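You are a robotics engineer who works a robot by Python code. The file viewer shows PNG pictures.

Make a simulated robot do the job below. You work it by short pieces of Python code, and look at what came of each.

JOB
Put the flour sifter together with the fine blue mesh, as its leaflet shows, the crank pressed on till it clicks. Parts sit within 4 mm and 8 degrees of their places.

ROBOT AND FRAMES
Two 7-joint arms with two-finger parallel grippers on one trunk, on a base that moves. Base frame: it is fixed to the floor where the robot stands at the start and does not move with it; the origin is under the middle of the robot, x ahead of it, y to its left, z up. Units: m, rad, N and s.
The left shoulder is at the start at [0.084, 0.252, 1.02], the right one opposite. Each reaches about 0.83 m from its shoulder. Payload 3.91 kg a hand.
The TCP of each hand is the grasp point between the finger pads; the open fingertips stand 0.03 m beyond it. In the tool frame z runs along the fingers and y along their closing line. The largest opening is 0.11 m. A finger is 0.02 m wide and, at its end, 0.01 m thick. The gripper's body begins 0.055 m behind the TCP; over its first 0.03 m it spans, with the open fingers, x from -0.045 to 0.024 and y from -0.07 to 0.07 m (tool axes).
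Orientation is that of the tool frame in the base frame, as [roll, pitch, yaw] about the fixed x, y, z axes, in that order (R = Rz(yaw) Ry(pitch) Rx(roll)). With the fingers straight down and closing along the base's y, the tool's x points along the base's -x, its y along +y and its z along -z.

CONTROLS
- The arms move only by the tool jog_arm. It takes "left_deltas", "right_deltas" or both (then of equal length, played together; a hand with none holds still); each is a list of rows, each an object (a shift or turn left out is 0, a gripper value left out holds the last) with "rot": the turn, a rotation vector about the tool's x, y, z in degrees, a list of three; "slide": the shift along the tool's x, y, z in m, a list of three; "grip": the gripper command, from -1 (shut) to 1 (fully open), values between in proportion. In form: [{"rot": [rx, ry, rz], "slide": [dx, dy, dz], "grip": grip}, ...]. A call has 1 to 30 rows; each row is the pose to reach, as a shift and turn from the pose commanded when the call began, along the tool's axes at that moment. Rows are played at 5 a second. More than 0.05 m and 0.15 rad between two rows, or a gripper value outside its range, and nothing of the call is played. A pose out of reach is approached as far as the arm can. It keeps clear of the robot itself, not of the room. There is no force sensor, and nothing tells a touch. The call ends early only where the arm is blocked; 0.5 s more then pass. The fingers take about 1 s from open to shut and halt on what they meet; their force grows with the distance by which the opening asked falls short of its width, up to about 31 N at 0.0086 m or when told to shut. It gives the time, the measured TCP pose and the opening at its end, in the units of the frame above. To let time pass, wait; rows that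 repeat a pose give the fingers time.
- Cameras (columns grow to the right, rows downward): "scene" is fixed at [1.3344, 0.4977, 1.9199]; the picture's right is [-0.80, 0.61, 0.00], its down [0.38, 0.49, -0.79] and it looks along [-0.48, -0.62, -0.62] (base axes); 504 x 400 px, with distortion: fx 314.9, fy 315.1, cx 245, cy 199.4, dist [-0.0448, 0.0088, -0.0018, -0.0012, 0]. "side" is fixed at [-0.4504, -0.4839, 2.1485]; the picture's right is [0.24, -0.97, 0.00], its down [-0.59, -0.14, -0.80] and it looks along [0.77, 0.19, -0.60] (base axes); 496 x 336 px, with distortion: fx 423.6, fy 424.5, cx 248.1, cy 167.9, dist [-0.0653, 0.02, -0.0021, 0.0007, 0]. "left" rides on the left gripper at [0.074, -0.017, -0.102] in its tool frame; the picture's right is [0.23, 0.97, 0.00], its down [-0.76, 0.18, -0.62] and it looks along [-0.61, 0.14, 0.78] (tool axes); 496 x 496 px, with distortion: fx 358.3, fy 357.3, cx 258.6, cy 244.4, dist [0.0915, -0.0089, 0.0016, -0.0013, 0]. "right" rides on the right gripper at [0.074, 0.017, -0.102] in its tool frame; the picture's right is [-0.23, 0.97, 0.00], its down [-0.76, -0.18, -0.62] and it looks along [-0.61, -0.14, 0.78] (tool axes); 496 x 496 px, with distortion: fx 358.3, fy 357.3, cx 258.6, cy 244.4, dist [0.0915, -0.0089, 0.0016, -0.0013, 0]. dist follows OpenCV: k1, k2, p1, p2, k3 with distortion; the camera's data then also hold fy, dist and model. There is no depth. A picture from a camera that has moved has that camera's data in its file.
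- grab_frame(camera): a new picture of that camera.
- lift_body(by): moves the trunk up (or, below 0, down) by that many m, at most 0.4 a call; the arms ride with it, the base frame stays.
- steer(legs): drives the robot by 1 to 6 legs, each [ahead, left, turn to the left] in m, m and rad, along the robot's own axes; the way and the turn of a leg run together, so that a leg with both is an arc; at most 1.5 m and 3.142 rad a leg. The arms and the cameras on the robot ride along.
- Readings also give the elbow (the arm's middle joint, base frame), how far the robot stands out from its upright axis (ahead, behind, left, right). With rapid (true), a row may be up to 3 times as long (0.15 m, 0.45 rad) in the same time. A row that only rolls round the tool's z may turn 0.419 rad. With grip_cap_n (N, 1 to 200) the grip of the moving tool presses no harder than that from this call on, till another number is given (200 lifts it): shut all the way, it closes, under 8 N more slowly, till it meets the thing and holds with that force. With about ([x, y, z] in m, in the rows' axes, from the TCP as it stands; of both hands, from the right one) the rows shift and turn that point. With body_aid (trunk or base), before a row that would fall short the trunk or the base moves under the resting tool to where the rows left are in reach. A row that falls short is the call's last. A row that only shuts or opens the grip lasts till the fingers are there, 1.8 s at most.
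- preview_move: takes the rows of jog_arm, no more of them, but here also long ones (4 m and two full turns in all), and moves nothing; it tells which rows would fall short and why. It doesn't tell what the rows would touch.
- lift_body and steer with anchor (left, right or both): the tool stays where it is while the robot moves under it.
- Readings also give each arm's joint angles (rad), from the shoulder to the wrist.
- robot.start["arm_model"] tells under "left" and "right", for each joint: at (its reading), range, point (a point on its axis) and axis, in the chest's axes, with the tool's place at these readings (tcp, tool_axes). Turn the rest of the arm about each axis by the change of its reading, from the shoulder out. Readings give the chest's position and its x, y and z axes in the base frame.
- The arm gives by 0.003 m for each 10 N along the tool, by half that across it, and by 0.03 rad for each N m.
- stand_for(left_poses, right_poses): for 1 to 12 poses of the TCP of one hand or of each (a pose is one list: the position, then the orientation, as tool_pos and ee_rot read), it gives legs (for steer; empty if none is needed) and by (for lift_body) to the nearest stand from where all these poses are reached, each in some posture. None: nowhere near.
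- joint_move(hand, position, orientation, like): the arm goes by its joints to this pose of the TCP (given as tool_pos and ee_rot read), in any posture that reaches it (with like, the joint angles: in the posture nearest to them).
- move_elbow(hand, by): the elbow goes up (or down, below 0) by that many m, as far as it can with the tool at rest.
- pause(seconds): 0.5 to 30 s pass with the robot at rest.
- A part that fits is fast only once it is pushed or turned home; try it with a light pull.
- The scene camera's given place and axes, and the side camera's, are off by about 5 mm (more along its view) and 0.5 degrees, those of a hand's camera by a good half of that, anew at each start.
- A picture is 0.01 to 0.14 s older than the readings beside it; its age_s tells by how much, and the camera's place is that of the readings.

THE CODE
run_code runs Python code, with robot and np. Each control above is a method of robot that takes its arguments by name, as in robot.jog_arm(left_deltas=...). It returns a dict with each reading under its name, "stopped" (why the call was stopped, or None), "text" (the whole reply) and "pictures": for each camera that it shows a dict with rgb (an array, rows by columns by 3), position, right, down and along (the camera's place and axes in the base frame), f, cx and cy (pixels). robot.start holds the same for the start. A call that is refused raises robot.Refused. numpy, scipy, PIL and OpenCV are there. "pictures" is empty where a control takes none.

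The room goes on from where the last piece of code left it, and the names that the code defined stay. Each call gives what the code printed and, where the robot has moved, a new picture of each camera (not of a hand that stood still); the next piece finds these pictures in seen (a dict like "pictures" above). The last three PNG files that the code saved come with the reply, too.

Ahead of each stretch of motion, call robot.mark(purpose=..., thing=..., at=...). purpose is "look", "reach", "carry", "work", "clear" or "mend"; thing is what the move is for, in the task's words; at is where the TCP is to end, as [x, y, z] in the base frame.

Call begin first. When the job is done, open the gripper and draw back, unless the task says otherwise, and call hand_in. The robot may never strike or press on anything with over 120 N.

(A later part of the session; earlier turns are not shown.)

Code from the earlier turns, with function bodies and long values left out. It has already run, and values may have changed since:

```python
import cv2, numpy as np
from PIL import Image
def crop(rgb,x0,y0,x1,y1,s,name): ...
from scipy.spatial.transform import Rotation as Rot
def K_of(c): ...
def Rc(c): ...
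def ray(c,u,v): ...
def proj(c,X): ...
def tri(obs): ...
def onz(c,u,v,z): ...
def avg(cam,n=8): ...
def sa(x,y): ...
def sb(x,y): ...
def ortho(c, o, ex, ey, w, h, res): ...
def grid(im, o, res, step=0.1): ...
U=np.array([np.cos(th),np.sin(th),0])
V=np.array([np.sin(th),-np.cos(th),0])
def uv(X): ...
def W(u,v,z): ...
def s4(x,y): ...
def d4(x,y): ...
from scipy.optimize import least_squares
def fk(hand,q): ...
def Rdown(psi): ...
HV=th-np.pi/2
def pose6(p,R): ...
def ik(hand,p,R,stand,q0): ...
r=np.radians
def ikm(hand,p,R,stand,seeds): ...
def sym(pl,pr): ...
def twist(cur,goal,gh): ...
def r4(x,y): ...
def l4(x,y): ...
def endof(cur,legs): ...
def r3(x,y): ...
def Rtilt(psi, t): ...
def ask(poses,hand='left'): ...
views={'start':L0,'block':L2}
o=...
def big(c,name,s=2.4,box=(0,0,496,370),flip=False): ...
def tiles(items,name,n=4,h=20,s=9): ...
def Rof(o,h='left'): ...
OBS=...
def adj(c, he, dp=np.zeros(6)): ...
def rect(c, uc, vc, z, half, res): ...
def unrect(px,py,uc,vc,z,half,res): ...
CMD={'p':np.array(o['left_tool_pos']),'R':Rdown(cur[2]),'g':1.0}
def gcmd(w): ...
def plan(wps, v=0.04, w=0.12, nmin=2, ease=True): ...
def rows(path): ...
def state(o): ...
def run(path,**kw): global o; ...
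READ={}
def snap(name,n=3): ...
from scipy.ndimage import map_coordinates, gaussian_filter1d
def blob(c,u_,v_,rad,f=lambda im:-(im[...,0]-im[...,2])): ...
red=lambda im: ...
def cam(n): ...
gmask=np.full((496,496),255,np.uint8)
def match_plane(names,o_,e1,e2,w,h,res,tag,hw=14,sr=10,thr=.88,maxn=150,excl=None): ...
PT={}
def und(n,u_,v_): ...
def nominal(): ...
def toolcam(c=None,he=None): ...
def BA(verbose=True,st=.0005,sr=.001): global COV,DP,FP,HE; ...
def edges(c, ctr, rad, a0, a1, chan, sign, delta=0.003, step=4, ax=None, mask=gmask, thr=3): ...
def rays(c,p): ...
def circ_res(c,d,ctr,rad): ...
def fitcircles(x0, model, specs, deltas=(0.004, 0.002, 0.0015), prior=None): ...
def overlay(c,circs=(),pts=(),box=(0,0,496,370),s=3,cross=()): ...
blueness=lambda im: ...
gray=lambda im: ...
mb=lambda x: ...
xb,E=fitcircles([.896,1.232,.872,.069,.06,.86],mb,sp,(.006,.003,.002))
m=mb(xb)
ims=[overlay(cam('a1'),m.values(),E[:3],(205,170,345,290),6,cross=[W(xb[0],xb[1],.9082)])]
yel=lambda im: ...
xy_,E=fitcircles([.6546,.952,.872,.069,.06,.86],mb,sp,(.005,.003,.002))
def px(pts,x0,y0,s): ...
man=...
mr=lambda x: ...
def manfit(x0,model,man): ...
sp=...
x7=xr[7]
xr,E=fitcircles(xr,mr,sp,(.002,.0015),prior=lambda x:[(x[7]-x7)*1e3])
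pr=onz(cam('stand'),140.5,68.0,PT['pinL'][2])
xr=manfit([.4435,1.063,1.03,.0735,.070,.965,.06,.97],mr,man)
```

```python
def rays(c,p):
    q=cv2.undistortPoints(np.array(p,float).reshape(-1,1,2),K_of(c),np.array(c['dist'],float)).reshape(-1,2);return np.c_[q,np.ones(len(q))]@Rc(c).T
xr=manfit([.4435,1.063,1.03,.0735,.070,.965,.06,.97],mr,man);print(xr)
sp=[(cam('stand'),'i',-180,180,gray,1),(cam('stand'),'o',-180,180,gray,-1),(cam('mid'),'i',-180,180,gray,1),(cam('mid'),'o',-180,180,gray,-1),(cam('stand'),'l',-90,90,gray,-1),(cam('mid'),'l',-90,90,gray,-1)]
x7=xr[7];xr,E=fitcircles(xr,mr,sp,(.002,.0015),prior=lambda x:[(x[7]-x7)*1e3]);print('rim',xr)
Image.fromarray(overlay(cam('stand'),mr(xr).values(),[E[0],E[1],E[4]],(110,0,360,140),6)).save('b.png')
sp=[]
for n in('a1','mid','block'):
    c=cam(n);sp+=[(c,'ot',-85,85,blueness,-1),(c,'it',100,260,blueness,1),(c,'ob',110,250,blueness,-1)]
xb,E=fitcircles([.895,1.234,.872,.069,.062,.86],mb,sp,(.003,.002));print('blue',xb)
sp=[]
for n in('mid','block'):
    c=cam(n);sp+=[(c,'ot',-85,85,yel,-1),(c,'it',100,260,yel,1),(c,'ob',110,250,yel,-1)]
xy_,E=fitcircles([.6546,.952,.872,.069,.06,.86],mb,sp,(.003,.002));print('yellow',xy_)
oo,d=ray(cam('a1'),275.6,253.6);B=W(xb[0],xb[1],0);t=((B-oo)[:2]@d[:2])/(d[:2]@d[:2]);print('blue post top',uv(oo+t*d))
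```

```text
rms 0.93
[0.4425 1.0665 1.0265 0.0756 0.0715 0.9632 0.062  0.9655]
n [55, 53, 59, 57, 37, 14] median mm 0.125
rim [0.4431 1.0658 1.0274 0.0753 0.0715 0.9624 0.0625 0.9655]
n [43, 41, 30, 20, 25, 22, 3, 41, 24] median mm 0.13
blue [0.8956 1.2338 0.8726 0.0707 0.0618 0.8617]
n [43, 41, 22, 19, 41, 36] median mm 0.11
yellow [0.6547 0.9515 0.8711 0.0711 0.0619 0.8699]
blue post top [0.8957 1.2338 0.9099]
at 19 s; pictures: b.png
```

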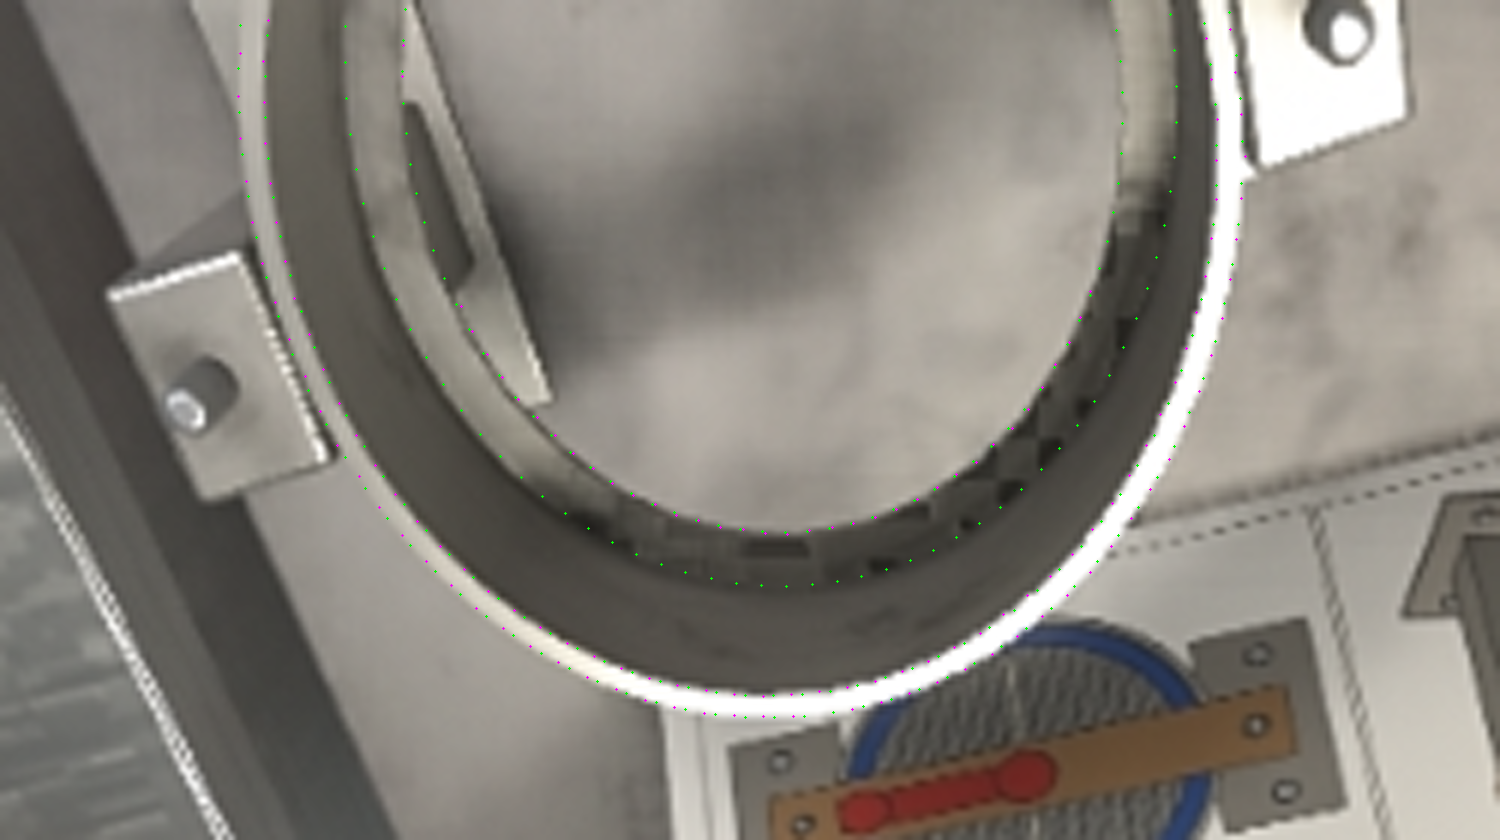

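```python
Rg=Rtilt(HV+r(33),r(10));gp=W(xb[0],xb[1],.891)-Rg@[0,0,.012]
robot.mark(purpose="reach",thing="fine blue mesh",at=[float(x) for x in gp])
pre=gp+[0,0,.065]
pth=plan([(W(.865,1.18,1.03),Rtilt(HV+r(30),r(9)),gcmd(.09)),(pre,Rg,gcmd(.06))])
pv=robot.preview_move(left_deltas=rows(pth+plan([(gp,Rg,0)])[-1:]))['text'];print(pv)
if 'every row' in pv:
    run(pth);c=snap('a2')
    Image.fromarray(overlay(cam('a2'),mb(xb).values(),cross=[W(xb[0],xb[1],.909)])).save('a.png')
```

```text
every row is in reach
t 21.3 stopped None TCP uv [0.8912 1.2343 0.9671] err mm [-3.3  2.3 -0.7] rot err deg [ 0.17 -0.22 -0.32] width 0.06 q [1.234, 1.288, -0.469, 0.742, -2.049, 1.532, -2.784] elbow [0.78 0.91 1.13] chest z 1.1873
at 21 s; pictures: scene, left, side, a.png
```

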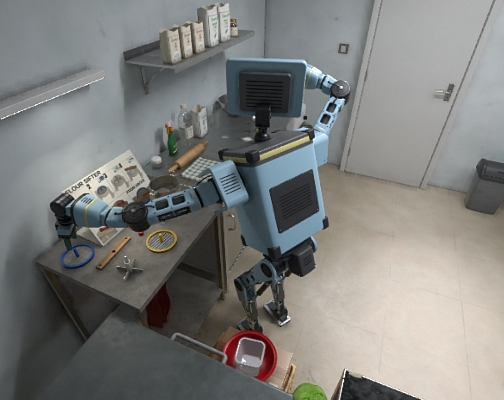

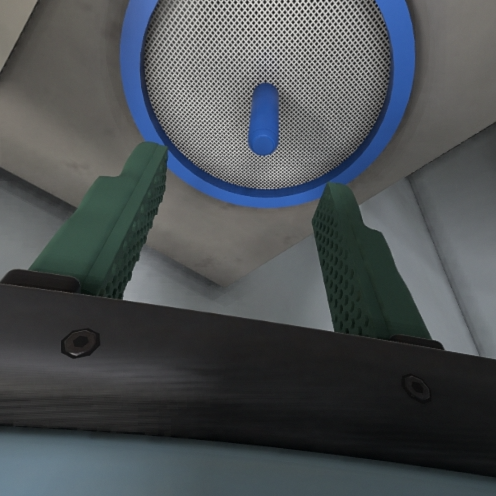

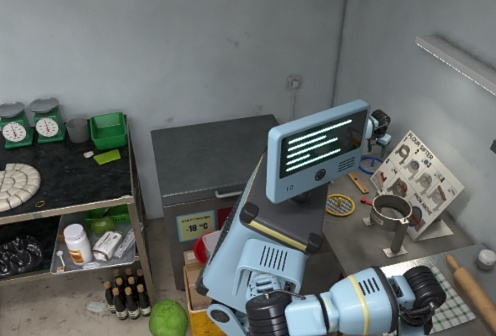

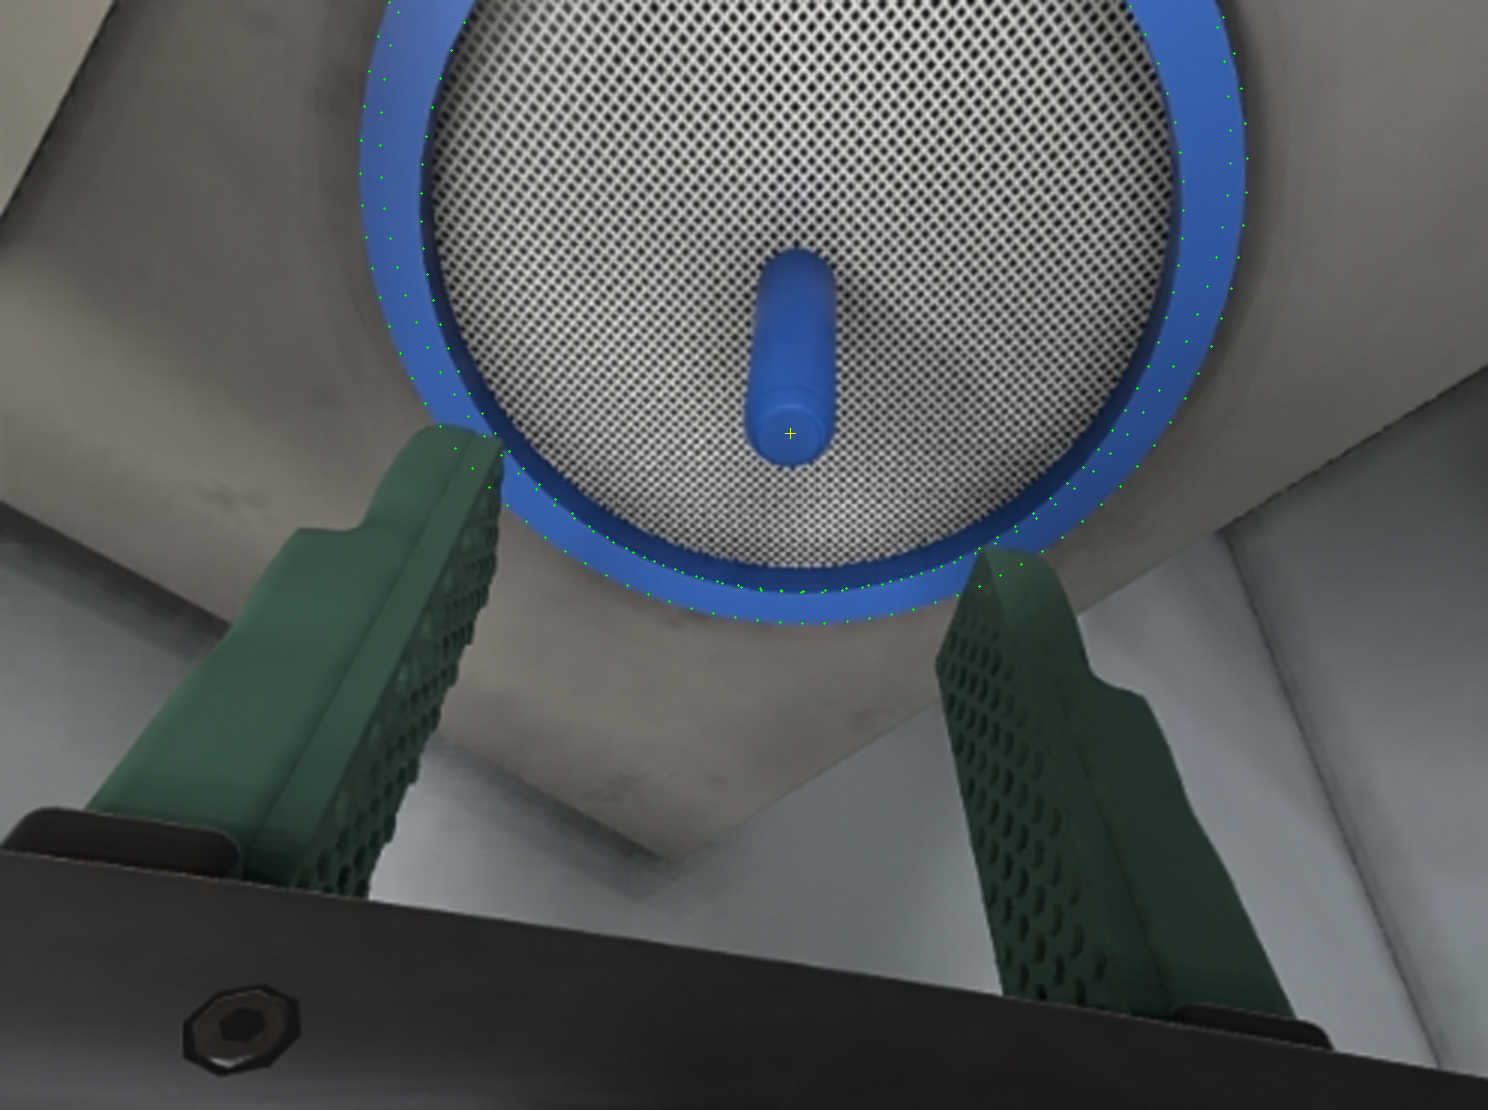

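```python
tc=toolcam()
for sx,sy in((1,-1),(1,1),(-1,1)): print(proj(tc,[sx*(.01+FP[0]/1e3),sy*(.03+FP[1]/1e3),.03])[0])
def toolpose(n):
    # tool pose that goes with the (corrected) camera pose of this view
    c=cam(n);t=toolcam();R_=Rc(c)@Rc(t).T;return c['position']-R_@t['position'],R_
def sync(n,show=True):
    p,R_=toolpose(n);p2,R2_=READ[n][:2]
    if show: print('cam-vs-reading mm',(uv(p-p2)*1e3).round(1),'deg',uv(Rot.from_matrix(R_@R2_.T).as_rotvec(degrees=True)).round(2))
    CMD['p']=p;CMD['R']=Rot.from_matrix([R_,R2_]).mean().as_matrix()
for n in READ: 
    p,R_=toolpose(n);print(n,(R_.T@(p-READ[n][0])*1e3).round(1))
c=cam('a2');x2,E=fitcircles(xb,mb,[(c,'ot',-100,100,blueness,-1,None)],(.002,.0015),prior=lambda x:np.r_[(x[2:]-xb[2:])*1e5]);print(x2)
sync('a2')
gp=W(x2[0],x2[1],.891)-Rg@[0,0,.012]
robot.mark(purpose="reach",thing="fine blue mesh",at=[float(x) for x in gp])
run(plan([(gp,Rg,gcmd(.032))],v=.02));c=snap('a3')
p,R_=toolpose('a3');print('post in tool frame',R_.T@(W(x2[0],x2[1],.891)-p))
Image.fromarray(overlay(cam('a3'),mb(x2).values(),cross=[W(x2[0],x2[1],.909)])).save('a.png')
```

```text
[167.0962 146.1006]
[327.8427 181.1856]
[311.8374 220.9544]
stand [ 0.1  0.  -0.5]
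a1 [-1.   0.3 -0.2]
a2 [ 0.7 -1.7 -0.5]
n [45] median mm 0.052
[0.8955 1.2341 0.8726 0.0707 0.0618 0.8617]
cam-vs-reading mm [-1.8  0.3  0.4] deg [-0.03  0.02  0.04]
t 22.5 stopped None TCP uv [0.8986 1.2314 0.9023] err mm [ 4.2 -1.  -0.5] rot err deg [-0.26  0.28  0.  ] width 0.0316 q [1.11, 1.246, -0.475, 0.667, -1.993, 1.375, -2.805] elbow [0.78 0.91 1.11] chest z 1.1873
post in tool frame [ 0.0021 -0.0033  0.0122]
at 22 s; pictures: scene, left, side, a.png
```

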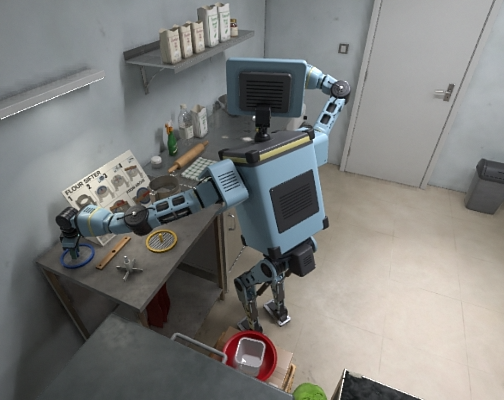

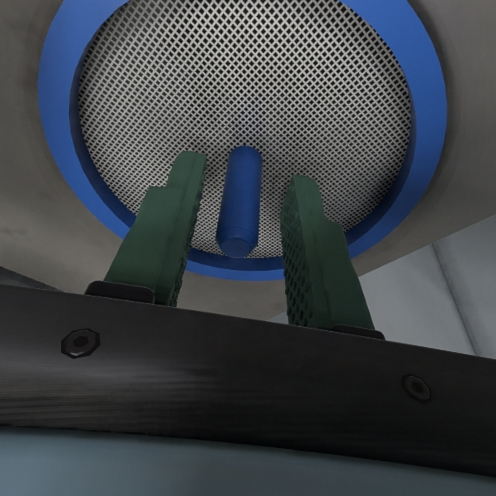

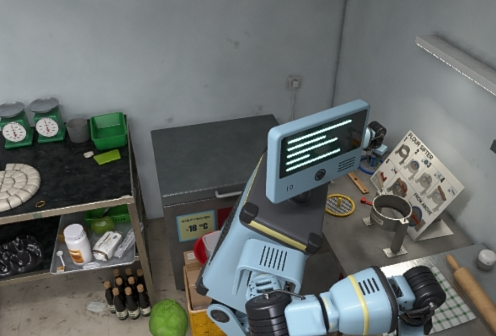

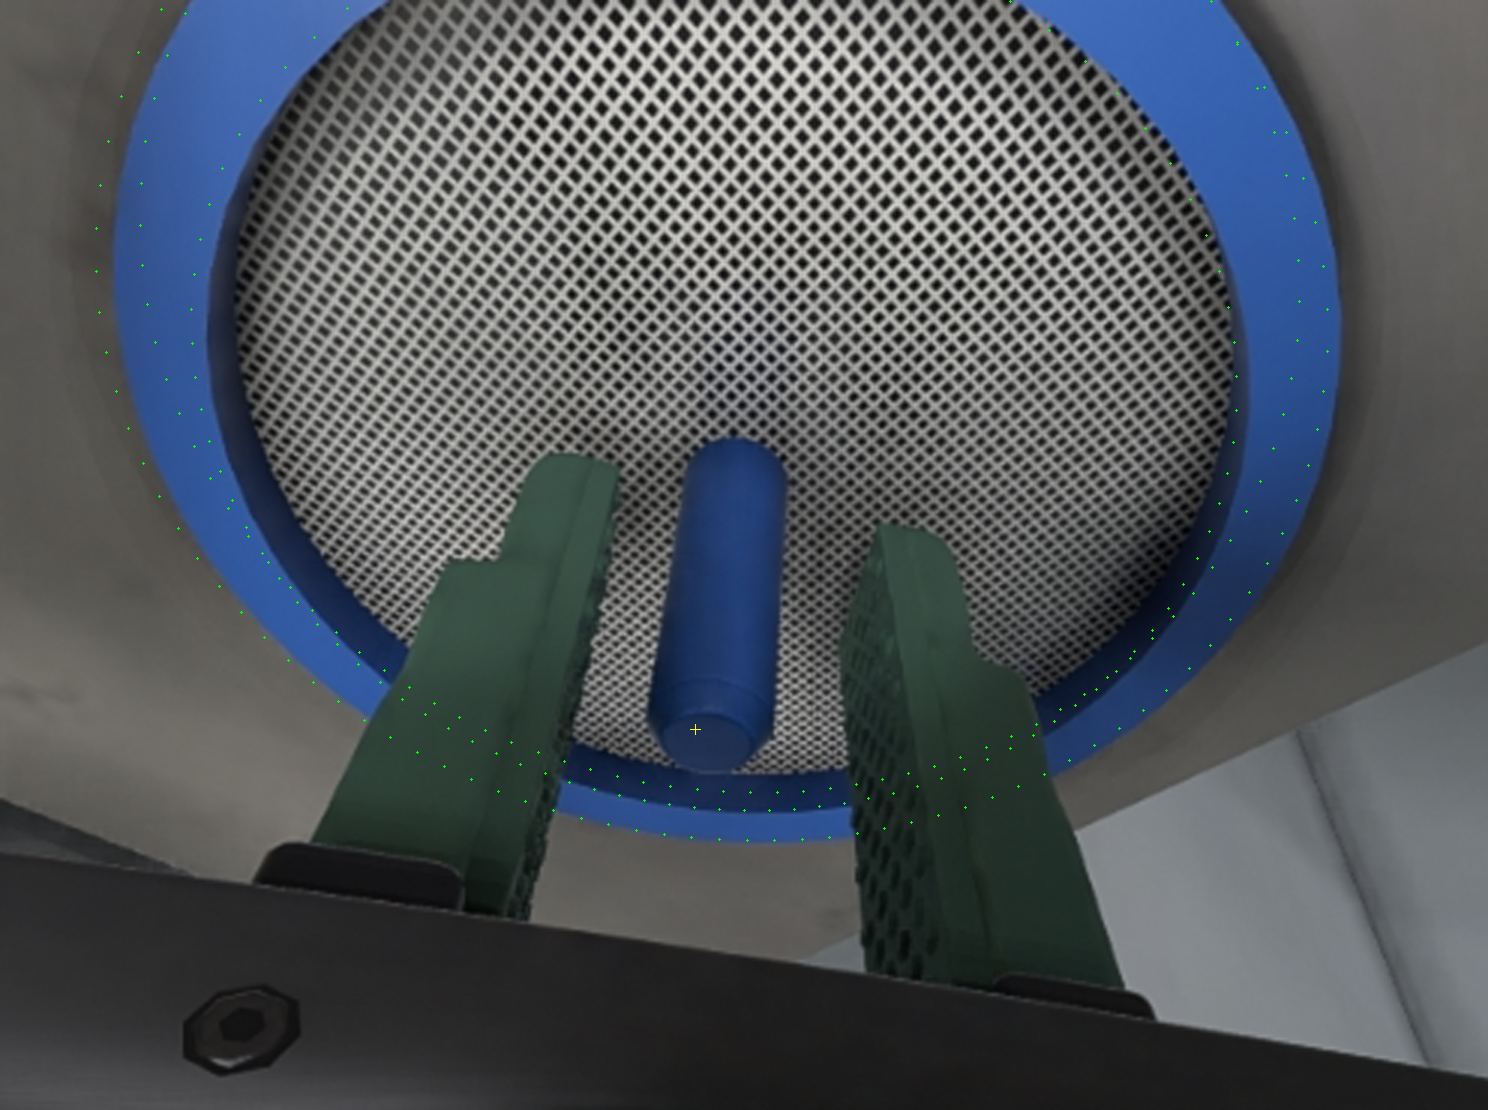

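```python
c=avg('left',3);print(c['position']-views['a3']['position'],c['sd'],views['a3']['sd'],c['age_s'])
print(np.abs(c['rgb'].astype(int)-views['a3']['rgb']).mean(),np.abs(seen['left']['rgb'].astype(int)-views['a3']['rgb']).mean(),np.abs(o['pictures']['left']['rgb'].astype(int)-views['a3']['rgb']).mean())
print(o['pictures']['left']['position']-c['position'],seen['left']['position']-c['position'])
views['a3b']=c;c=cam('a3b')
x3,E=fitcircles(x2,mb,[(c,'ot',-120,-30,blueness,-1,None),(c,'ot',30,120,blueness,-1,None),(c,'ot',-12,12,blueness,-1,None)],(.003,.0015),prior=lambda x:np.r_[(x[2:]-xb[2:])*1e5]);print(x3)
p,R_=toolpose('a3b');print('post in tool frame',R_.T@(W(x3[0],x3[1],.891)-p),uv(p))
print(o['text'])
```

```text
[0. 0. 0.] 3.3304397703668345 8.055304849731343 0.025
Traceback (most recent call last):
  File "code35", line 3, in <module>
    print(np.abs(c['rgb'].astype(int)-views['a3']['rgb']).mean(),np.abs(seen['left']['rgb'].astype(int)-views['a3']['rgb']).mean(),np.abs(o['pictures']['left']['rgb'].astype(int)-views['a3']['rgb']).mean())
                                                                                                                                          ~~~~~~~~~~~~~^^^^^^^^
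KeyError: 'left'
at 22 s; pictures: none, as the robot has not moved
```

```python
fr=[]
for i in range(5):
    g=robot.grab_frame(camera='left');c=g['pictures']['left'];views['tmp']=c;cc=cam('tmp')
    x3,E=fitcircles(x2,mb,[(cc,'ot',-120,-30,blueness,-1,None),(cc,'ot',30,120,blueness,-1,None),(cc,'ot',-12,12,blueness,-1,None)],(.003,.0015),prior=lambda x:np.r_[(x[2:]-xb[2:])*1e5])
    print(g['taken'],c['age_s'],c['position'],x3[:2],c['rgb'].mean());fr.append(c['rgb'].astype(float))
cc=cam('a3');x4,E=fitcircles(x2,mb,[(cc,'ot',-120,-30,blueness,-1,None),(cc,'ot',30,120,blueness,-1,None),(cc,'ot',-12,12,blueness,-1,None)],(.003,.0015),prior=lambda x:np.r_[(x[2:]-xb[2:])*1e5]);print(x4)
p,R_=toolpose('tmp');print('post in tool frame',R_.T@(W(x3[0],x3[1],.891)-p),uv(p))
Image.fromarray(np.hstack([np.clip(np.std(fr,0)*8,0,255),fr[-1]]).astype(np.uint8)).save('a.png')
print(o['text'])
```

```text
n [19, 17, 7] median mm 0.029
 0.025 [ 1.2664 -0.6704  0.9904] [0.8969 1.2334] 82.98908607570239
n [19, 17, 7] median mm 0.031
 0.025 [ 1.2664 -0.6704  0.9904] [0.8969 1.2334] 71.88501831859175
n [19, 17, 7] median mm 0.025
 0.025 [ 1.2664 -0.6704  0.9904] [0.8969 1.2334] 81.64079165582726
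n [19, 17, 7] median mm 0.028
 0.025 [ 1.2664 -0.6704  0.9904] [0.8969 1.2334] 79.27796159599376
n [19, 17, 7] median mm 0.032
 0.025 [ 1.2664 -0.6704  0.9904] [0.8969 1.2334] 84.09885264915019
n [19, 17, 7] median mm 0.024
[0.8969 1.2334 0.8726 0.0707 0.0618 0.8617]
post in tool frame [ 0.0019 -0.0017  0.0123] [0.8981 1.2322 0.9034]
time: 22.5
left_tool_pos: [1.3536, -0.7011, 0.9023]
left_ee_rot: [3.14, 0.181, 2.609]
left_gripper_width: 0.0316
left_joint angles: [1.11, 1.246, -0.475, 0.667, -1.993, 1.375, -2.805]
left_elbow: [1.1031, -0.4683, 1.1061]
right_tool_pos: [0.1316, -0.7069, 1.2612]
right_ee_rot: [-3.141, 0.002, 1.565]
right_gripper_width: 0.1097
right_joint angles: [0.257, 2.232, 0.466, 1.723, 2.269, -1.709, 0.408]
right_elbow: [0.0325, -0.4227, 1.3878]
left joints allow a turn about the tool's z of: [0.175, -5.934]
trunk travel left (down, up): [-0.44, 0.074]
robot x, y, heading: [0.5417, -0.3159, -1.572]
stands out: [0.441, 0.28, 0.854, 0.585]
chest position: [0.5401, -0.3492, 1.1873]
chest axes: [[-0.0044, -0.9257, -0.3781], [1.0, -0.0048, 0.0], [-0.0019, -0.3781, 0.9258]]
at 22 s; pictures: a.png
```

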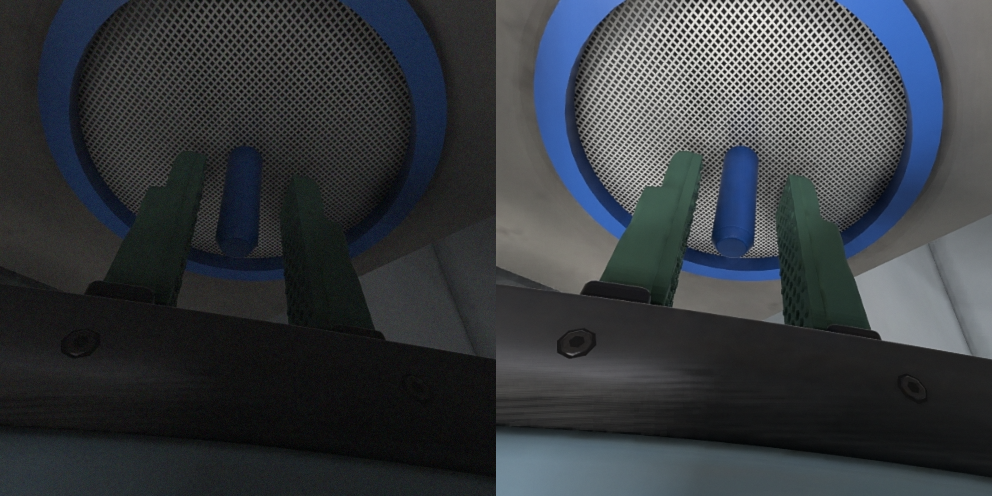

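```python
CMD['p']=p.copy()
g1=p+R_@[.0015,-.0017,0]
robot.mark(purpose="reach",thing="fine blue mesh",at=[float(x) for x in g1])
run([(g1,CMD['R'],gcmd(.02)),(g1,CMD['R'],-1.),(g1,CMD['R'],-1.)])
snap('m0')
if .008<o['left_gripper_width']<.018:
    Rm=Rtilt(HV+r(15),r(10));mid=W(.66,1.06,1.125)
    robot.mark(purpose="carry",thing="fine blue mesh",at=[float(x) for x in W(.443,1.066,1.01)])
    run(plan([(g1+[0,0,.04]-.004*V,Rg,-1.),(W(.87,1.17,1.02),Rtilt(HV+r(30),r(10)),-1.),(W(.78,1.09,1.10),Rtilt(HV+r(22),r(10)),-1.),(mid,Rtilt(HV+r(8),r(10)),-1.)],v=.035))
    c=snap('m1');big(c,'a.png',3)
```

```text
t 23.3 stopped None TCP uv [0.8969 1.2311 0.9027] err mm [ 1.1 -0.9 -0.4] rot err deg [-0.41  0.16  0.14] width 0.0131 q [1.087, 1.255, -0.469, 0.691, -1.979, 1.372, -2.789] elbow [0.78 0.91 1.11] chest z 1.1873
t 26.2 stopped None TCP uv [0.657  1.0603 1.1239] err mm [-3.   0.3 -1.1] rot err deg [-0.35  0.14  0.13] width 0.0131 q [0.892, 2.065, -0.417, 2.056, -1.265, 1.377, -2.269] elbow [0.83 0.78 1.32] chest z 1.1876
at 26 s; pictures: scene, left, side, a.png
```

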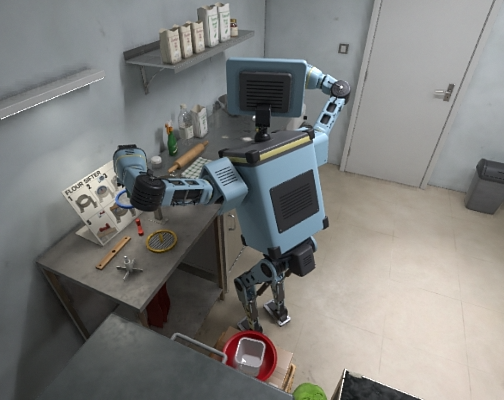

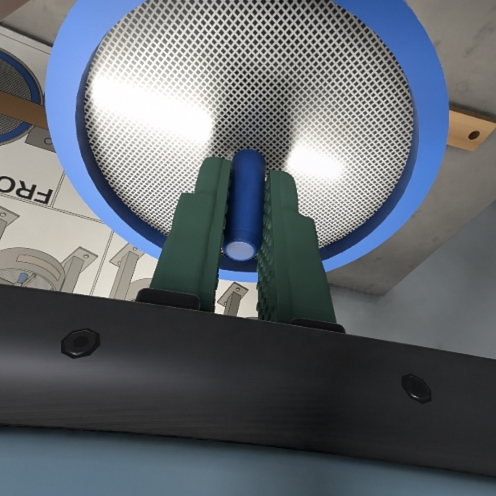

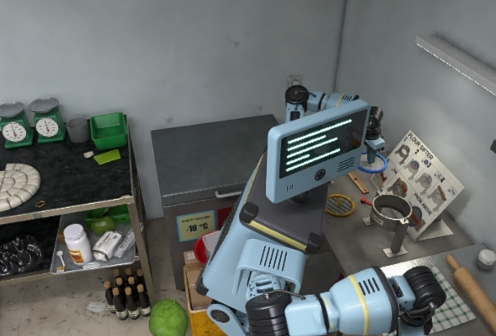

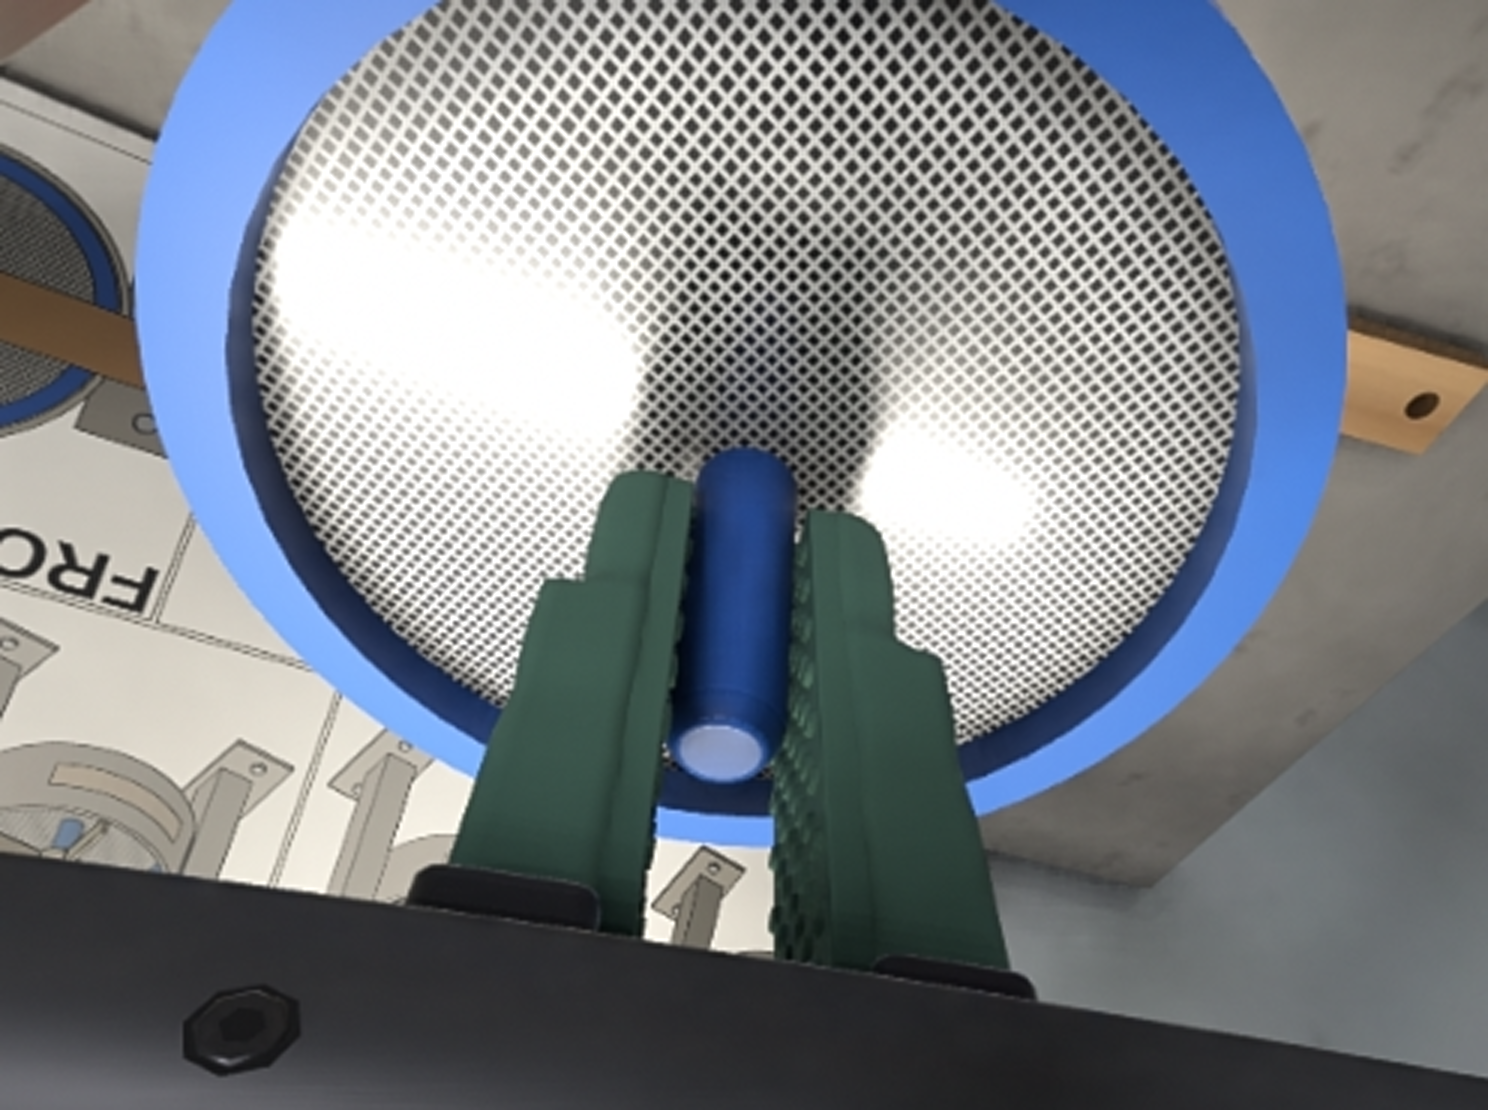

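```python
def inframe(c,Rp,tp):
    c2=dict(c);c2['position']=Rp.T@(c['position']-tp);c2['right'],c2['down'],c2['along']=(Rp.T@Rc(c)).T;return c2
def fitmesh(n,Rp,tp,deltas=(.004,.002,.001)):
    # pose of the mesh in the tool frame; its origin is the centre of the ring's underside
    t=toolcam(views[n]);x=np.zeros(5);H=.011
    pose=lambda x:(Rp@Rot.from_rotvec([x[3],x[4],0]).as_matrix(),tp+x[:3])
    for dl in deltas:
        c=inframe(t,*pose(x));e=np.vstack([edges(c,[0,0,H],RO,a,b,blueness,-1,dl,3,mask=None) for a,b in((-130,-25),(25,130),(-4,4))])
        def f(x):
            c=inframe(t,*pose(x));return np.r_[circ_res(c,rays(c,e),np.array([0,0,H]),RO)*1e3/.05,(proj(c,[0,0,HP])[0]-PTOP[n])/.3,x[3:]/.02]
        s=least_squares(f,x,loss='soft_l1',x_scale=1e-3);x=s.x
    print(n,len(e),np.median(np.abs(s.fun))*.05,s.fun[-4:]);return pose(x)
RO=.0707;HP=.0480
PTOP={'m1':np.array([239.7,250.0])}
p,R_=toolpose('m0');Rp0=R_.T;tp0=R_.T@(W(x3[0],x3[1],.8616)-p)
Rp,tp=fitmesh('m1',Rp0,tp0);print(tp0,tp,Rp0[:,2],Rp[:,2],np.degrees(np.arcsin(Rp[:2,2])))
print('m0 vs m1 ring px',np.abs(blueness(views['m0']['rgb'].astype(float))>40).sum(),np.abs(blueness(views['m1']['rgb'].astype(float))>40).sum())
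c=inframe(toolcam(views['m1']),Rp,tp);a=overlay(c,[([0,0,.011],RO),([0,0,.011],.0618)],cross=[[0,0,HP]],s=2)
c=inframe(toolcam(views['m0']),Rp,tp);b=overlay(c,[([0,0,.011],RO),([0,0,.011],.0618)],cross=[[0,0,HP]],s=2)
Image.fromarray(np.hstack([a,b])).save('a.png')
# what the camera would see at the hover, for some yaws
BODY=W(xr[0],xr[1],0);PINL=PT['pinL'];PINR=2*W(xr[0],xr[1],PINL[2])-PINL
def levelR(psi,Rp):
    R_=Rdown(psi);n=R_@Rp[:,2];ax=np.cross(n,[0,0,1]);return Rot.from_rotvec(ax/np.linalg.norm(ax)*np.arccos(n[2])).as_matrix()@R_
def camat(p,R_,rgb=None):
    t=toolcam();c=dict(t);c['position']=p+R_@t['position'];c['right'],c['down'],c['along']=(R_@Rc(t)).T;return c
for yaw in(-40,-30,-15,0,15,30,45):
    R_=levelR(HV+r(yaw),Rp);p=BODY+[0,0,1.036]-R_@tp;c=camat(p,R_);print(yaw,proj(c,[PINL,PINR]).round(0).tolist(),robot.preview_move(left_deltas=rows([(p+[0,0,.04],R_,-1.),(p,R_,-1.),(p-[0,0,.07],R_,-1.)]))['text'][:150])
```

```text
m1 66 0.028089024707453336 [ 0.706  -4.5022 -0.0286 -0.0246]
[ 0.0062 -0.0007  0.0421] [ 0.006  -0.0001  0.0415] [-0.1826 -0.0012 -0.9832] [-0.1819 -0.001  -0.9833] [-10.4789  -0.0572]
m0 vs m1 ring px 23667 29980
-40 [[519.0, 58.0], [87.0, 243.0]] every row is in reach
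-30 [[514.0, 107.0], [61.0, 222.0]] every row is in reach
-15 [[492.0, 168.0], [24.0, 181.0]] every row is in reach
0 [[459.0, 214.0], [-6.0, 128.0]] every row is in reach
15 [[422.0, 248.0], [-25.0, 61.0]] every row is in reach
30 [[382.0, 272.0], [-22.0, -18.0]] every row is in reach
45 [[342.0, 288.0], [14.0, -101.0]] every row is in reach
at 26 s; pictures: scene, side, a.png
```

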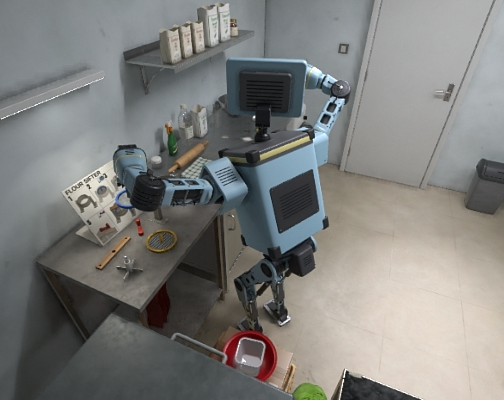

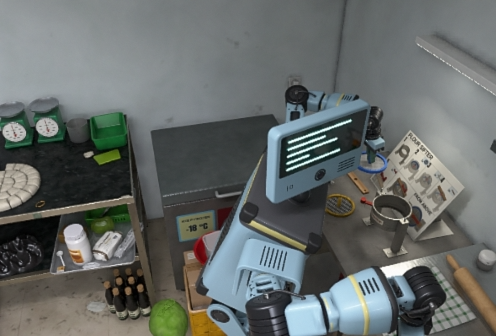

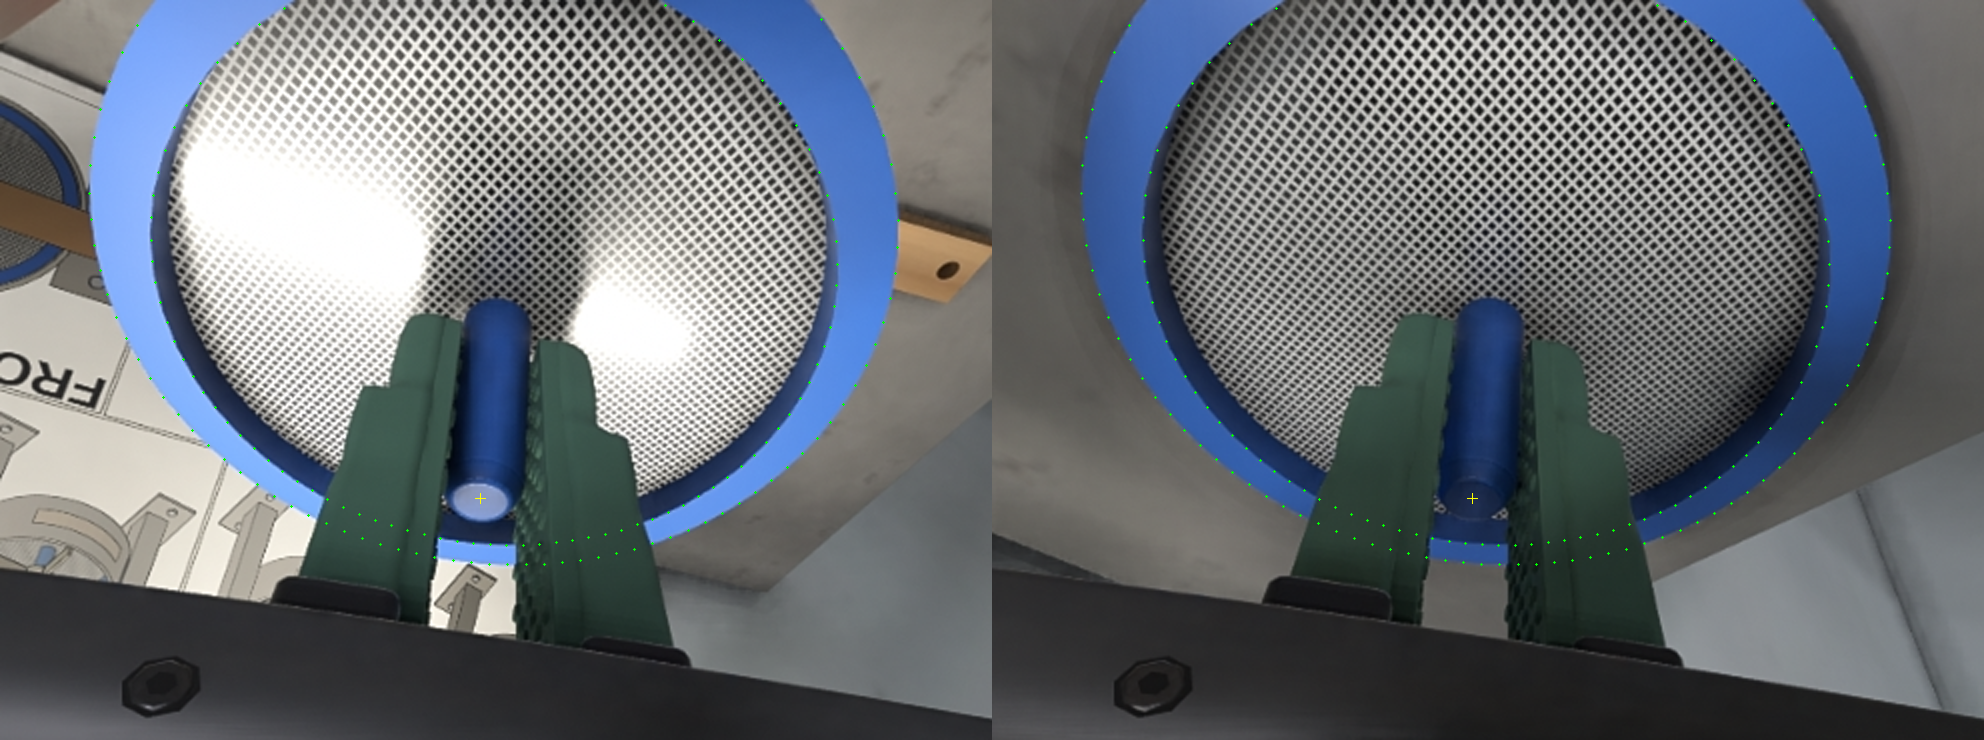

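```python
sync('m1')
Rm=levelR(HV+r(-12),Rp)
at=lambda z,d=np.zeros(3):BODY+[0,0,z]-Rm@tp+d
robot.mark(purpose="carry",thing="fine blue mesh",at=[float(x) for x in at(.968)])
run(plan([(at(1.082,.08*U),levelR(HV+r(-5),Rp),-1.),(at(1.066,.004*U),Rm,-1.),(at(1.039),Rm,-1.)],v=.028))
c=snap('m2');p,R_=toolpose('m2');print('ring',uv(p+R_@tp),uv(R_@Rp[:,2]))
Image.fromarray(overlay(cam('m2'),[mr(xr)['o']],cross=[PINL,PINR])).save('a.png')
```

```text
cam-vs-reading mm [ 0.4 -0.5  1.2] deg [ 0.14 -0.04 -0.14]
t 28.3 stopped None TCP uv [0.4438 1.0623 1.0811] err mm [ 0.2 -1.9  0.2] rot err deg [0.33 0.09 0.06] width 0.0131 q [-0.033, 2.283, 0.4, 2.112, -1.22, 1.068, -2.082] elbow [0.71 0.9  1.38] chest z 1.1878
ring [0.4449 1.0646 1.0397] [-0.0025  0.0007  1.    ]
at 28 s; pictures: scene, left, side, a.png
```

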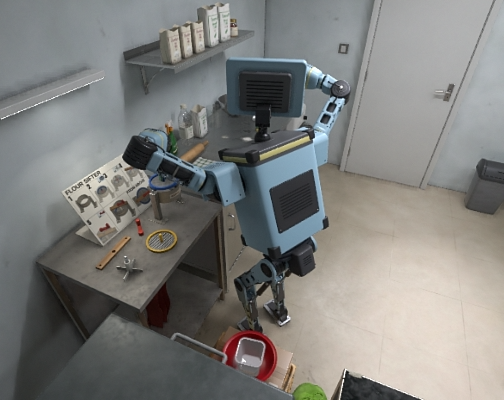

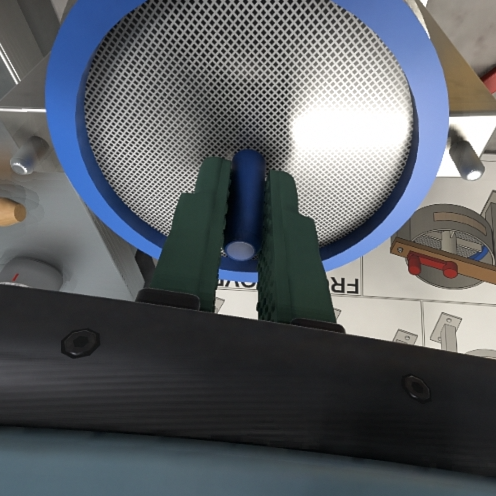

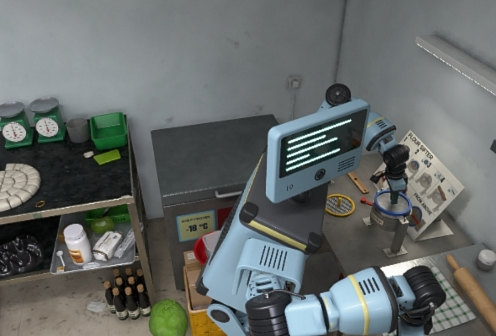

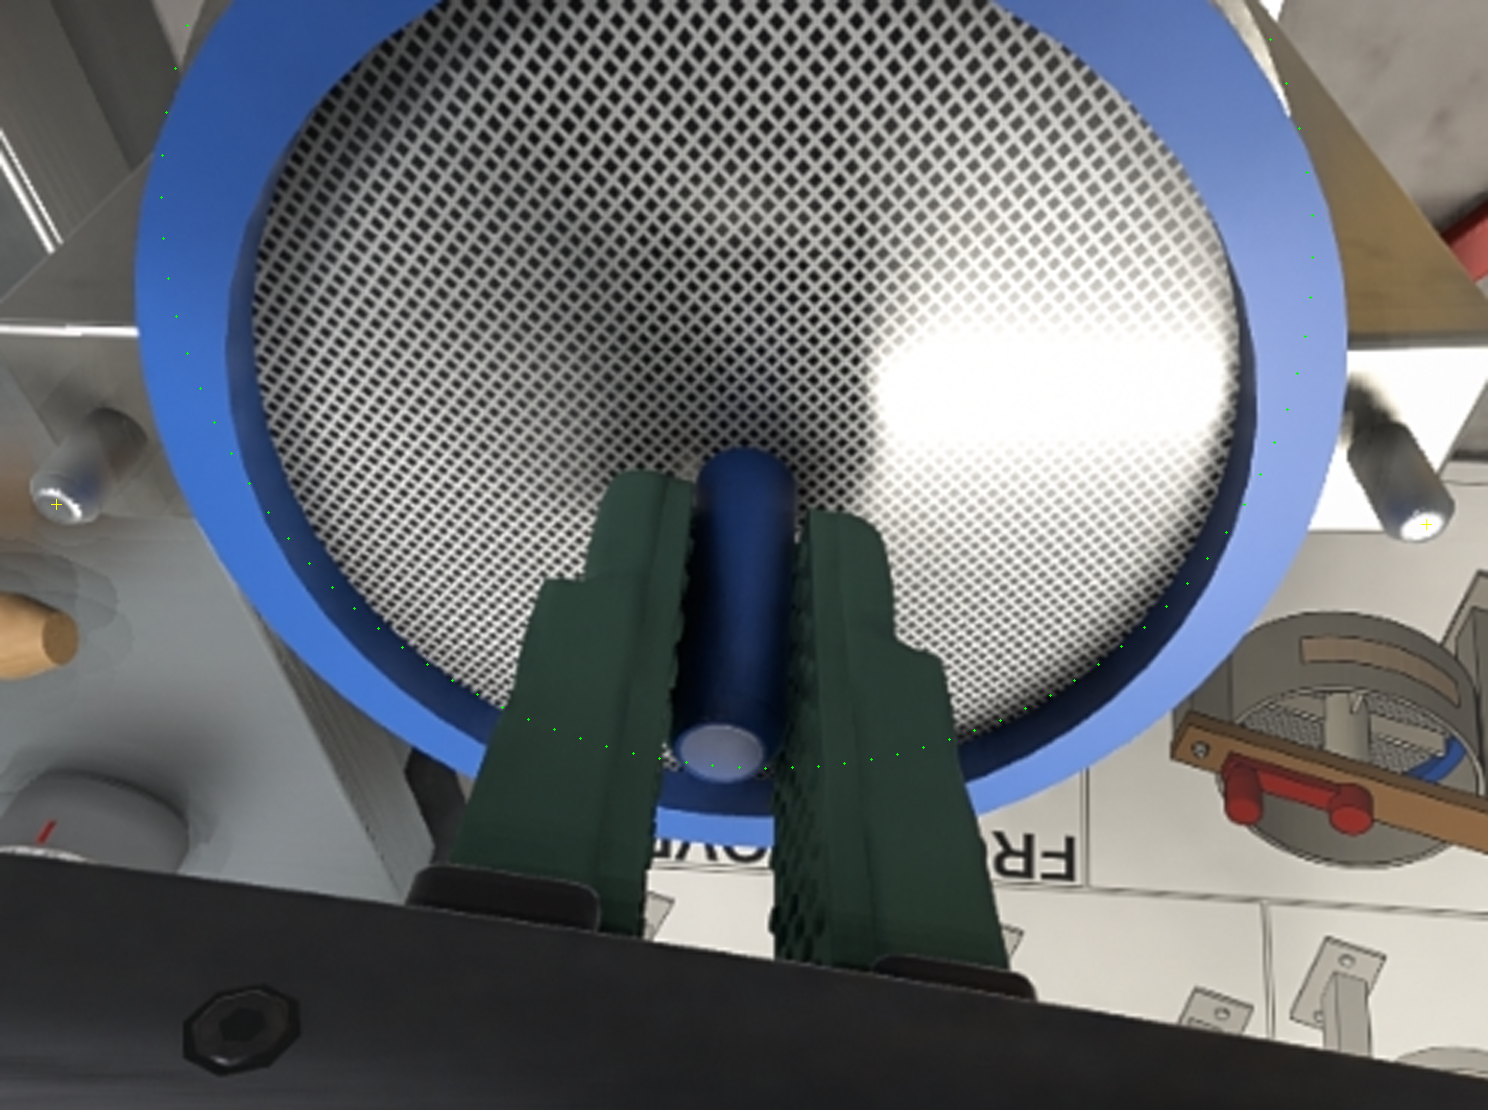

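```python
tiles([(views['m2'],19.7,168.5),(views['m2'],473,174.3)],'a.png',n=2,h=20,s=14)
def pinmid(n,pl,pr,L=.178):
    c=cam(n);f=lambda z:np.linalg.norm(onz(c,*pl,z)-onz(c,*pr,z))-L
    from scipy.optimize import brentq
    z=brentq(f,1.0,1.08);a,b=onz(c,*pl,z),onz(c,*pr,z);return (a+b)/2,np.degrees(np.arctan2((a-b)@V,(a-b)@U))
m,ang=pinmid('m2',(473,174.3),(19.7,168.5));print(uv(m),ang,'ring - axis mm',uv(p+R_@tp-m)*1e3)
```

```text
[0.4428 1.0669 1.0456] -2.107970745498573 ring - axis mm [ 2.0899 -2.3255 -5.8687]
at 28 s; pictures: a.png
```

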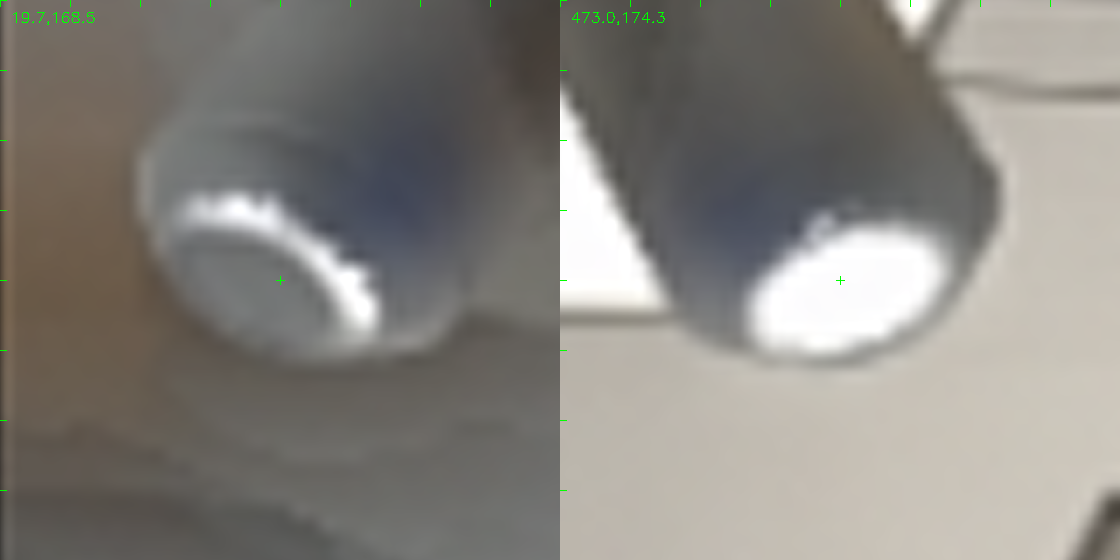

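```python
OBS['pinL'].append(('m2',473.6,174.9));OBS['pinR'].append(('m2',18.1,169.4))
m,ang=pinmid('m2',(473.6,174.9),(18.1,169.4));print(uv(m),ang,'ring - axis mm',uv(p+R_@tp-m)*1e3)
b=blob(views['m1'],473.7,134.6,7.5,red);OBS['h1'].append(('m1',*b))
BA()
p,R_=toolpose('m2');m=(PT['pinL']+PT['pinR'])/2;print(uv(m),np.linalg.norm(PT['pinL']-PT['pinR']),np.linalg.norm(PT['h1']-PT['h2']),'ring - axis mm',uv(p+R_@tp-m)*1e3)
sp=[(cam('stand'),'i',-180,180,gray,1),(cam('stand'),'o',-180,180,gray,-1),(cam('mid'),'i',-180,180,gray,1),(cam('mid'),'o',-180,180,gray,-1),(cam('stand'),'l',-90,90,gray,-1),(cam('mid'),'l',-90,90,gray,-1)]
xr,E=fitcircles(xr,mr,sp,(.002,.0015),prior=lambda x:[(x[7]-x7)*1e3]);print('rim',xr)
```

```text
[0.4427 1.0667 1.0463] -2.165826469800952 ring - axis mm [ 2.2747 -2.1059 -6.6518]
HE mm/mrad [ 4.79  0.1   8.33 -0.16  2.16 -1.21] sd [0.3  0.56 1.36 1.64 1.63 1.14] tool axes [-4.04  5.86  6.45] finger [-0.29  0.98 -0.02] [ 0.33 -0.03 -0.12 -0.24  0.07  0.11 -0.16  0.32] cost 33.8
  a1 [-0.4  -0.1   0.64 -0.43 -0.15 -0.94]
  block [-0.28  0.39  0.03 -0.81 -0.88  0.45]
  m1 [-0.1   0.08  0.08 -0.16 -0.22  0.03]
  m2 [ 0.04 -0.09 -0.22  0.08  0.02  0.01]
  mid [ 0.1  -0.56 -0.85  1.36  0.49  0.37]
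  stand [ 0.33 -0.02  0.11  0.22  0.64 -0.46]
pinL [0.5317 1.0631 1.0464] [0.57 0.81 1.47] [0.02, 0.05, 0.02]
pinR [0.3548 1.0688 1.0477] [0.58 0.97 1.52] [0.04, 0.02]
hub [0.6576 1.0717 0.8785] [0.97 1.24 2.32] [0.03, 0.04]
knob [0.6163 1.1204 0.9001] [0.92 1.   1.95] [0.15, 0.24, 0.97]
rotor [0.8528 0.9671 0.9501] [0.89 0.75 1.6 ] [0.36, 0.07, 0.1]
yel [0.6547 0.9522 0.908 ] [0.81 0.92 2.1 ] [0.18, 0.22]
h2 [0.7179 1.1098 0.8715] [0.99 1.01 2.04] [0.03, 0.08, 0.06]
hm [0.8064 1.1018 0.8722] [1.13 0.95 2.  ] [0.09, 0.05, 0.05]
h1 [0.8953 1.0945 0.872 ] [1.23 0.88 1.81] [0.13, 0.14, 0.11, 0.04]
BL [0.8005 1.1747 0.8674] [1.34 1.23 2.29] [0.1, 0.09, 0.19]
bl1 [0.8705 1.0215 0.8815] [1.42 0.84 2.69] [0.12, 0.25]
[0.4433 1.066  1.047 ] 0.1769421340732205 0.17805300243653485 ring - axis mm [ 1.7286 -1.6182 -7.2751]
n [55, 54, 59, 57, 37, 14] median mm 0.122
rim [0.4431 1.0661 1.0271 0.0754 0.0716 0.962  0.0626 0.9655]
at 28 s; pictures: none, as the robot has not moved
```

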